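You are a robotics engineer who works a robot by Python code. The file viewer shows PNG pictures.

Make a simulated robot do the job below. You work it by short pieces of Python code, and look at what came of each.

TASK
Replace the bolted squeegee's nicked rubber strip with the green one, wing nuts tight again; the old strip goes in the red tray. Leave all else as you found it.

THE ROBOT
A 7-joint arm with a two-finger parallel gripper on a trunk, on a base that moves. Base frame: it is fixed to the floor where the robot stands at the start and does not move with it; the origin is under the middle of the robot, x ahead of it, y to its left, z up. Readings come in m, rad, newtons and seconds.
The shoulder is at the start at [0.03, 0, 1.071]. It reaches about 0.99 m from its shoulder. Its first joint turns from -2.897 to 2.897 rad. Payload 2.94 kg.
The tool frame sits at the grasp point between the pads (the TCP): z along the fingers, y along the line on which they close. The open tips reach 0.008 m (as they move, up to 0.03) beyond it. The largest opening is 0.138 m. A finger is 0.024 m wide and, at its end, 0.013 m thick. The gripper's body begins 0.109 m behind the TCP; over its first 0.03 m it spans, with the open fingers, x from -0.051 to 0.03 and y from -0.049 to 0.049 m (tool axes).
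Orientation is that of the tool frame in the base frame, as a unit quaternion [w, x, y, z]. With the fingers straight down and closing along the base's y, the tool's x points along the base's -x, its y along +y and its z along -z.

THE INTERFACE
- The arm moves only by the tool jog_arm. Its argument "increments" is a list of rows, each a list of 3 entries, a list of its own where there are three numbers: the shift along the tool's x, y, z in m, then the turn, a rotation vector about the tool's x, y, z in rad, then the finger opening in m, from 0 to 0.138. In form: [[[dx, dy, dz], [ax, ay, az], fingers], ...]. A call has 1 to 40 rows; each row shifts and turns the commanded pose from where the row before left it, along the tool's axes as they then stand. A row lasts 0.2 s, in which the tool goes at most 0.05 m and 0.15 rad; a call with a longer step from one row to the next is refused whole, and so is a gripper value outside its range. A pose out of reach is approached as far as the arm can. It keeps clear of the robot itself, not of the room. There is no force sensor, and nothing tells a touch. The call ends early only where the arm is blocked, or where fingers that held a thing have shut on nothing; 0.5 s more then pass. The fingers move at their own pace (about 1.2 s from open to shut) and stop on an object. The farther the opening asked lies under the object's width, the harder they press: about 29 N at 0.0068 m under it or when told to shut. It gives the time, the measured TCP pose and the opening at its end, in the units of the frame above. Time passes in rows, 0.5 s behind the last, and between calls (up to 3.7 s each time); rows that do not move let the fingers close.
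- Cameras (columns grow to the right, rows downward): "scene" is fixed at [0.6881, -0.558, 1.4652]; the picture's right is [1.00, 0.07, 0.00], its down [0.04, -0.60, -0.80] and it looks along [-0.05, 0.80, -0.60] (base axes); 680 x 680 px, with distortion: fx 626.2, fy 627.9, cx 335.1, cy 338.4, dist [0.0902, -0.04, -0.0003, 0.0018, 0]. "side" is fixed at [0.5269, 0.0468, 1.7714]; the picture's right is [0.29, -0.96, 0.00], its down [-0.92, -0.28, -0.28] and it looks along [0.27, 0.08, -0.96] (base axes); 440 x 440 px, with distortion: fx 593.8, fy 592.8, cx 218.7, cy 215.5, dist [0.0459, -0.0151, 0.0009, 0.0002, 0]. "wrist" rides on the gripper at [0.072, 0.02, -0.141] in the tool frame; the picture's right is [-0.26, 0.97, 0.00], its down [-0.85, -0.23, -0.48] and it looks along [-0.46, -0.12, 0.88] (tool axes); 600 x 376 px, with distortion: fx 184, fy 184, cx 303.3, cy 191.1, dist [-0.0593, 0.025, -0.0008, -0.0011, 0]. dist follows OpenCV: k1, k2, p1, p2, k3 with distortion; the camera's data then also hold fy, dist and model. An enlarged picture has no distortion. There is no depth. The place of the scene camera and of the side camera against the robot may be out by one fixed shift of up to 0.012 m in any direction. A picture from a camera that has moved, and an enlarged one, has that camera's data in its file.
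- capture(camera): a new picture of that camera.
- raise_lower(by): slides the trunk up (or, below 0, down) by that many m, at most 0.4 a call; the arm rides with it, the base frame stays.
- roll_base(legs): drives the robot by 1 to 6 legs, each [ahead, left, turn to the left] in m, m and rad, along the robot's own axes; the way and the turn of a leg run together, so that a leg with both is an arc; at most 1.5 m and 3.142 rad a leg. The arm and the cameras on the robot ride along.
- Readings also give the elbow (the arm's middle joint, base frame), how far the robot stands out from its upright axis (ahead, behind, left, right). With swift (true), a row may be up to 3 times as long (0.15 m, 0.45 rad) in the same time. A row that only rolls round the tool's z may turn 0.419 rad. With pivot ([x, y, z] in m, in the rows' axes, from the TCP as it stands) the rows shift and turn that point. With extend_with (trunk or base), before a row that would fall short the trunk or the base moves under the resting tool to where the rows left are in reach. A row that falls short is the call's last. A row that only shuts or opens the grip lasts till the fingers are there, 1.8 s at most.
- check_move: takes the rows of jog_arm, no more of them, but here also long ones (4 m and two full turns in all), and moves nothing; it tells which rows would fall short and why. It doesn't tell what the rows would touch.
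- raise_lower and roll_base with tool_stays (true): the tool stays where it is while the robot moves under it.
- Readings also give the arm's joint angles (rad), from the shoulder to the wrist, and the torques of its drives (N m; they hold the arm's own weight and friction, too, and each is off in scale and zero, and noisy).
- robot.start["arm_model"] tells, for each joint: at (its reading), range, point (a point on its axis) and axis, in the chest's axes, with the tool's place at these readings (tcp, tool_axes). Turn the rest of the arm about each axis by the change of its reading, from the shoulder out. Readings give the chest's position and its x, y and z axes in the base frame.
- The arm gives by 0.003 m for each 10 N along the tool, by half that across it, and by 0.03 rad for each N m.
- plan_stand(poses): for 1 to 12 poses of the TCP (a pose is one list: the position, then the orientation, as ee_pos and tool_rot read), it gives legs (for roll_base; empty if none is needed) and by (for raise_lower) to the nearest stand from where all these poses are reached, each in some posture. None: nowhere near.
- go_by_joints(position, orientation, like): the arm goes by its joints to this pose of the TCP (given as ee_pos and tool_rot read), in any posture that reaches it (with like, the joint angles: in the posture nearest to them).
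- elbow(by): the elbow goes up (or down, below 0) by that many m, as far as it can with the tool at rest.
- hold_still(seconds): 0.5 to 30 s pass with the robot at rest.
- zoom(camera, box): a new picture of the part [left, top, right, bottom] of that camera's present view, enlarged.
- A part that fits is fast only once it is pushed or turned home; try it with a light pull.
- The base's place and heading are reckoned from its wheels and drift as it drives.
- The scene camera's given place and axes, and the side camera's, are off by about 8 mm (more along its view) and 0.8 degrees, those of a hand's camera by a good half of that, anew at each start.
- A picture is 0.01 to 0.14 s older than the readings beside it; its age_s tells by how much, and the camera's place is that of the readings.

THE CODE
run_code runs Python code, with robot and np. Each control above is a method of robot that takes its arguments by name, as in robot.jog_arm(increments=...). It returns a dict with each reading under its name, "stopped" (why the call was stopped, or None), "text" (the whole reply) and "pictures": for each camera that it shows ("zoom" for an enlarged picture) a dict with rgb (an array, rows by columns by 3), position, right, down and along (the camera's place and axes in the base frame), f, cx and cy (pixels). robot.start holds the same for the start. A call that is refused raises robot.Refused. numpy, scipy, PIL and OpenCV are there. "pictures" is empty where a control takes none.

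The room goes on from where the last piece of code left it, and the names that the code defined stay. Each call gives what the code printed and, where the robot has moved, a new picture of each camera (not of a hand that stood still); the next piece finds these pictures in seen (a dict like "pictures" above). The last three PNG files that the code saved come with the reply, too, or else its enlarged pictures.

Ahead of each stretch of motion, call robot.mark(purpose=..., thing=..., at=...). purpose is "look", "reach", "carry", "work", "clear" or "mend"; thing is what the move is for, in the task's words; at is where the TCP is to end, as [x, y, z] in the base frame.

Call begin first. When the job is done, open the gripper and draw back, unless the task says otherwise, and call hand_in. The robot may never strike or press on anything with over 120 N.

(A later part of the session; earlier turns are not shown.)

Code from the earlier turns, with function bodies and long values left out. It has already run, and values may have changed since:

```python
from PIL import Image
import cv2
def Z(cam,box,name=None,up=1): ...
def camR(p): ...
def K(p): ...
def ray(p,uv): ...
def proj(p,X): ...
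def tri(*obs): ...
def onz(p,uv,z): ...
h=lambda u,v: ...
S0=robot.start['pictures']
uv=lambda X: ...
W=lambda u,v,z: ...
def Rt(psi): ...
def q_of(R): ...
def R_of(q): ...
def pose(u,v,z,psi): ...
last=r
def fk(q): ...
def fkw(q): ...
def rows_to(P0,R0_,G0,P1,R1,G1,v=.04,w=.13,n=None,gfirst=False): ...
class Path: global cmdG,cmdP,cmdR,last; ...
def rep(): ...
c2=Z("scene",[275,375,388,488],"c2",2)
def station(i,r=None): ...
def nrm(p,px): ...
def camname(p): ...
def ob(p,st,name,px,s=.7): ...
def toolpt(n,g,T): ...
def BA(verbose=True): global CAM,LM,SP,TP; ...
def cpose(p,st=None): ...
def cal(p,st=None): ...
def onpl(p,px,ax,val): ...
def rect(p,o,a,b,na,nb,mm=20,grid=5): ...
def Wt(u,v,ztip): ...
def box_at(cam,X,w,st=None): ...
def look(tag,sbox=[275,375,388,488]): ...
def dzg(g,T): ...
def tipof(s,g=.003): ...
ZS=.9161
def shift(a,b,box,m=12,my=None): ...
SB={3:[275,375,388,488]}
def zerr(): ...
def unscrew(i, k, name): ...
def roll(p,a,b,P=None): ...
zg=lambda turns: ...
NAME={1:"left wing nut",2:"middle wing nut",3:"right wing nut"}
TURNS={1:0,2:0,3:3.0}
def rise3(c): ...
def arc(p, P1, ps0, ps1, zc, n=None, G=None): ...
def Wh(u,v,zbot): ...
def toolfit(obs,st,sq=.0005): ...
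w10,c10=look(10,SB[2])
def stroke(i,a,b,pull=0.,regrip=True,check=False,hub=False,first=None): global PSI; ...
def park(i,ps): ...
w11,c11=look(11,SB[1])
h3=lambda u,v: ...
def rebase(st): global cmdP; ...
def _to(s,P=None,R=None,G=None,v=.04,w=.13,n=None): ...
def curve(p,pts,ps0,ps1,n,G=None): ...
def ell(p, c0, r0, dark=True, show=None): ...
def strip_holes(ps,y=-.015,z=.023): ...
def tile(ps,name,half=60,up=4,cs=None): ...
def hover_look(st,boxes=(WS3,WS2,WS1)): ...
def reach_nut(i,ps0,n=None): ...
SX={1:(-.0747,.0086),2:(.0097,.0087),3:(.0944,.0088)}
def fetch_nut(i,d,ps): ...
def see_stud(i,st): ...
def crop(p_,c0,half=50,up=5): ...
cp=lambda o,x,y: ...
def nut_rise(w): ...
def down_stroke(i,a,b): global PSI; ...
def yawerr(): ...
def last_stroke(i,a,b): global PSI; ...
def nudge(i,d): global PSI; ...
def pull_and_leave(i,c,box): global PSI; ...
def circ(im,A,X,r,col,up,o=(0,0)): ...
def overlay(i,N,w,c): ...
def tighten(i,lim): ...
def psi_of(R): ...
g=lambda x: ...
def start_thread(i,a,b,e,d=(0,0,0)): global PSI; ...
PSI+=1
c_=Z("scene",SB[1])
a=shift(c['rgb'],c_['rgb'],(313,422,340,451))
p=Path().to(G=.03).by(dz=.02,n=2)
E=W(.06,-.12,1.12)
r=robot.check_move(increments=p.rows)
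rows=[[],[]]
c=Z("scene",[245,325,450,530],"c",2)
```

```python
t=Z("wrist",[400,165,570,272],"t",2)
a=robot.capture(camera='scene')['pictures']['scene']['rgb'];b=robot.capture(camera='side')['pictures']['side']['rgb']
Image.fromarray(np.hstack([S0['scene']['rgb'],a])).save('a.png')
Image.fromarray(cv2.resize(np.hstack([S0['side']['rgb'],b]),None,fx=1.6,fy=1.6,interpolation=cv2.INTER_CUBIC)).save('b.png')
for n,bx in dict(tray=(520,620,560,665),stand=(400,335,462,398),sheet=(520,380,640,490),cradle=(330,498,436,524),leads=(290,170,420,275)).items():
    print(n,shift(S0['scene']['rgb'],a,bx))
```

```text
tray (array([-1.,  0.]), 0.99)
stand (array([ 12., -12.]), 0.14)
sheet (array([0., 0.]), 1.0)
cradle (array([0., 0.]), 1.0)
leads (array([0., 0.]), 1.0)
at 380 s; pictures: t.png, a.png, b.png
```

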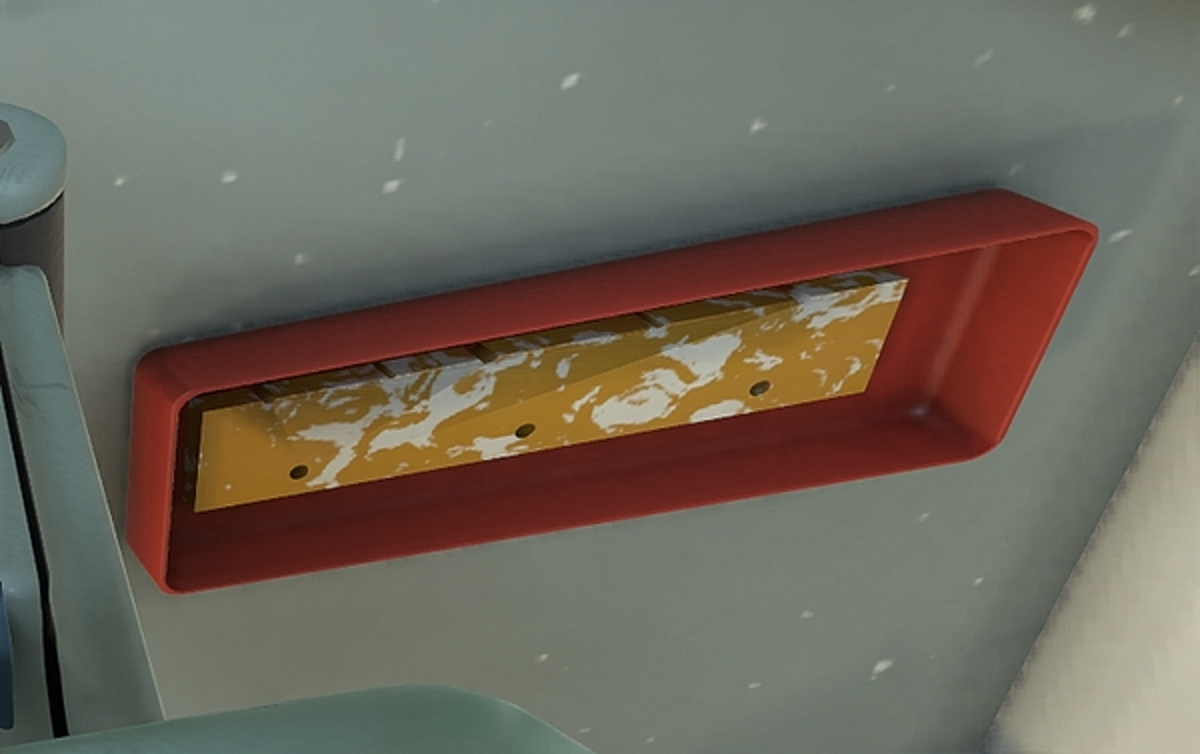

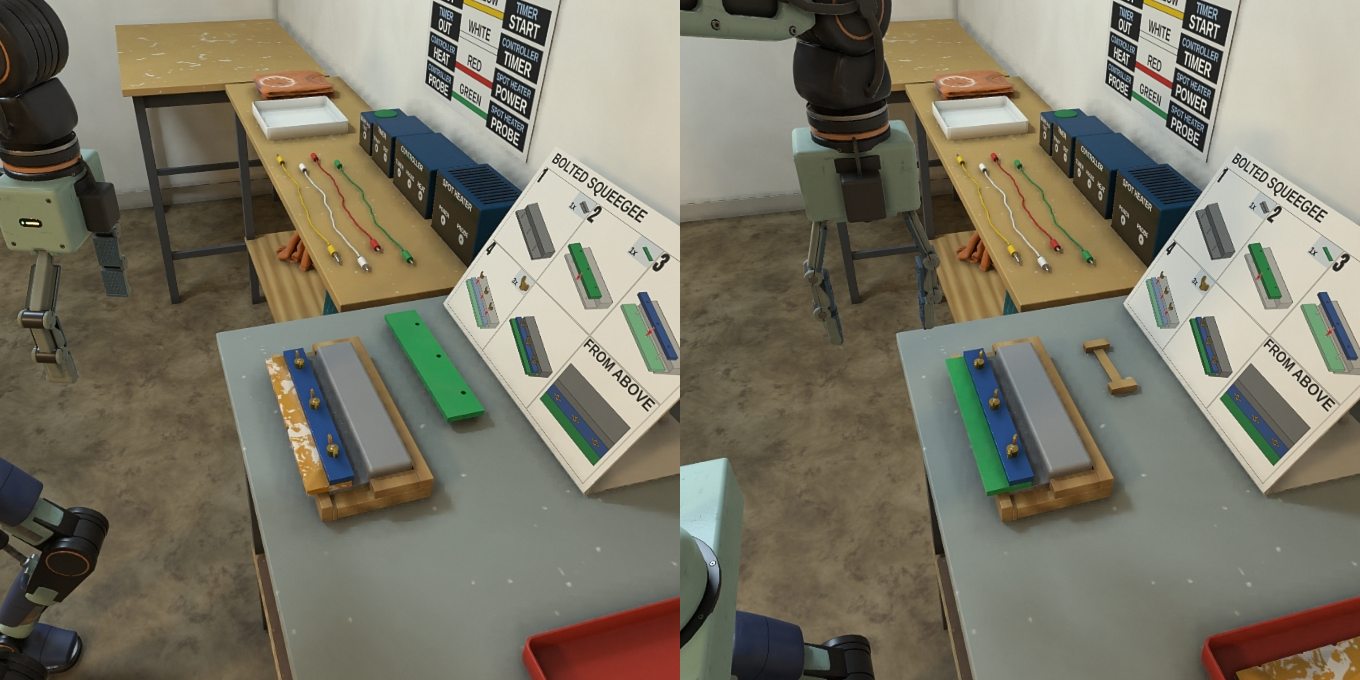

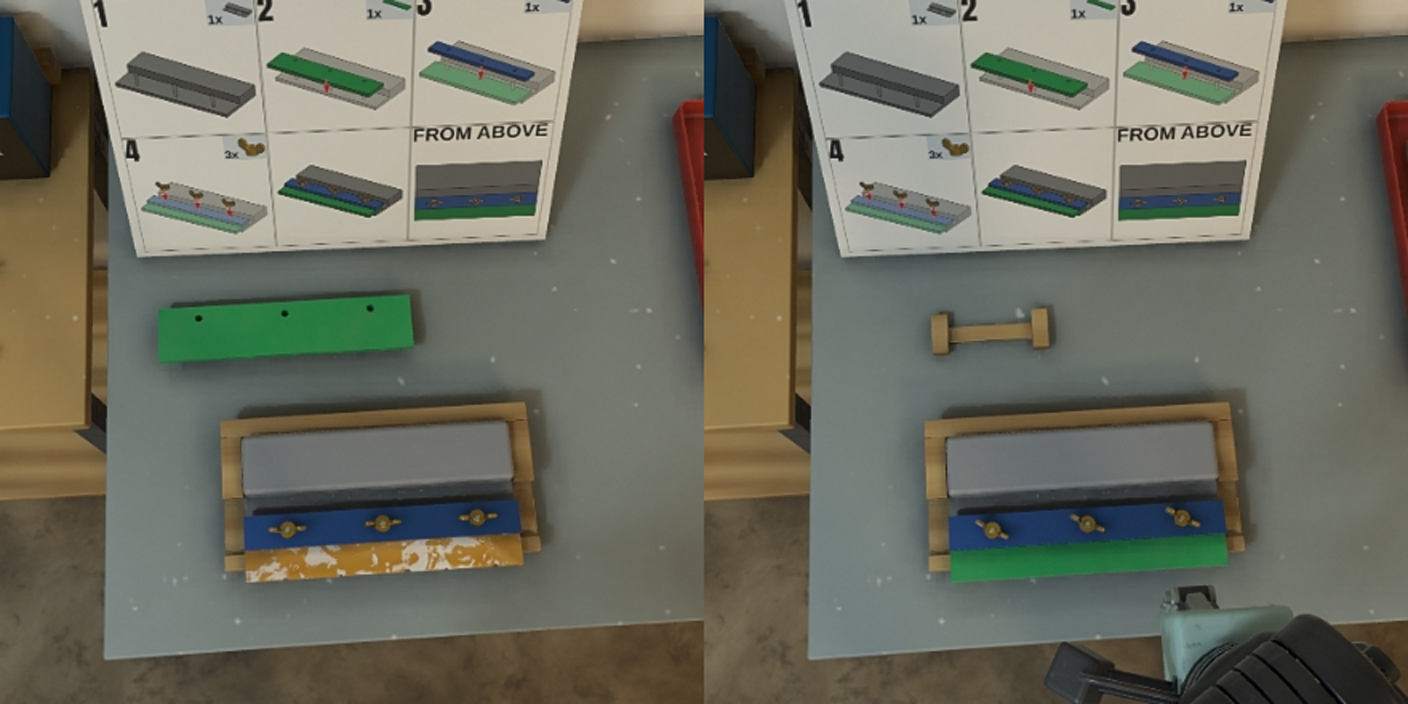

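Request:
hand_in()

```text
Handed in.
```

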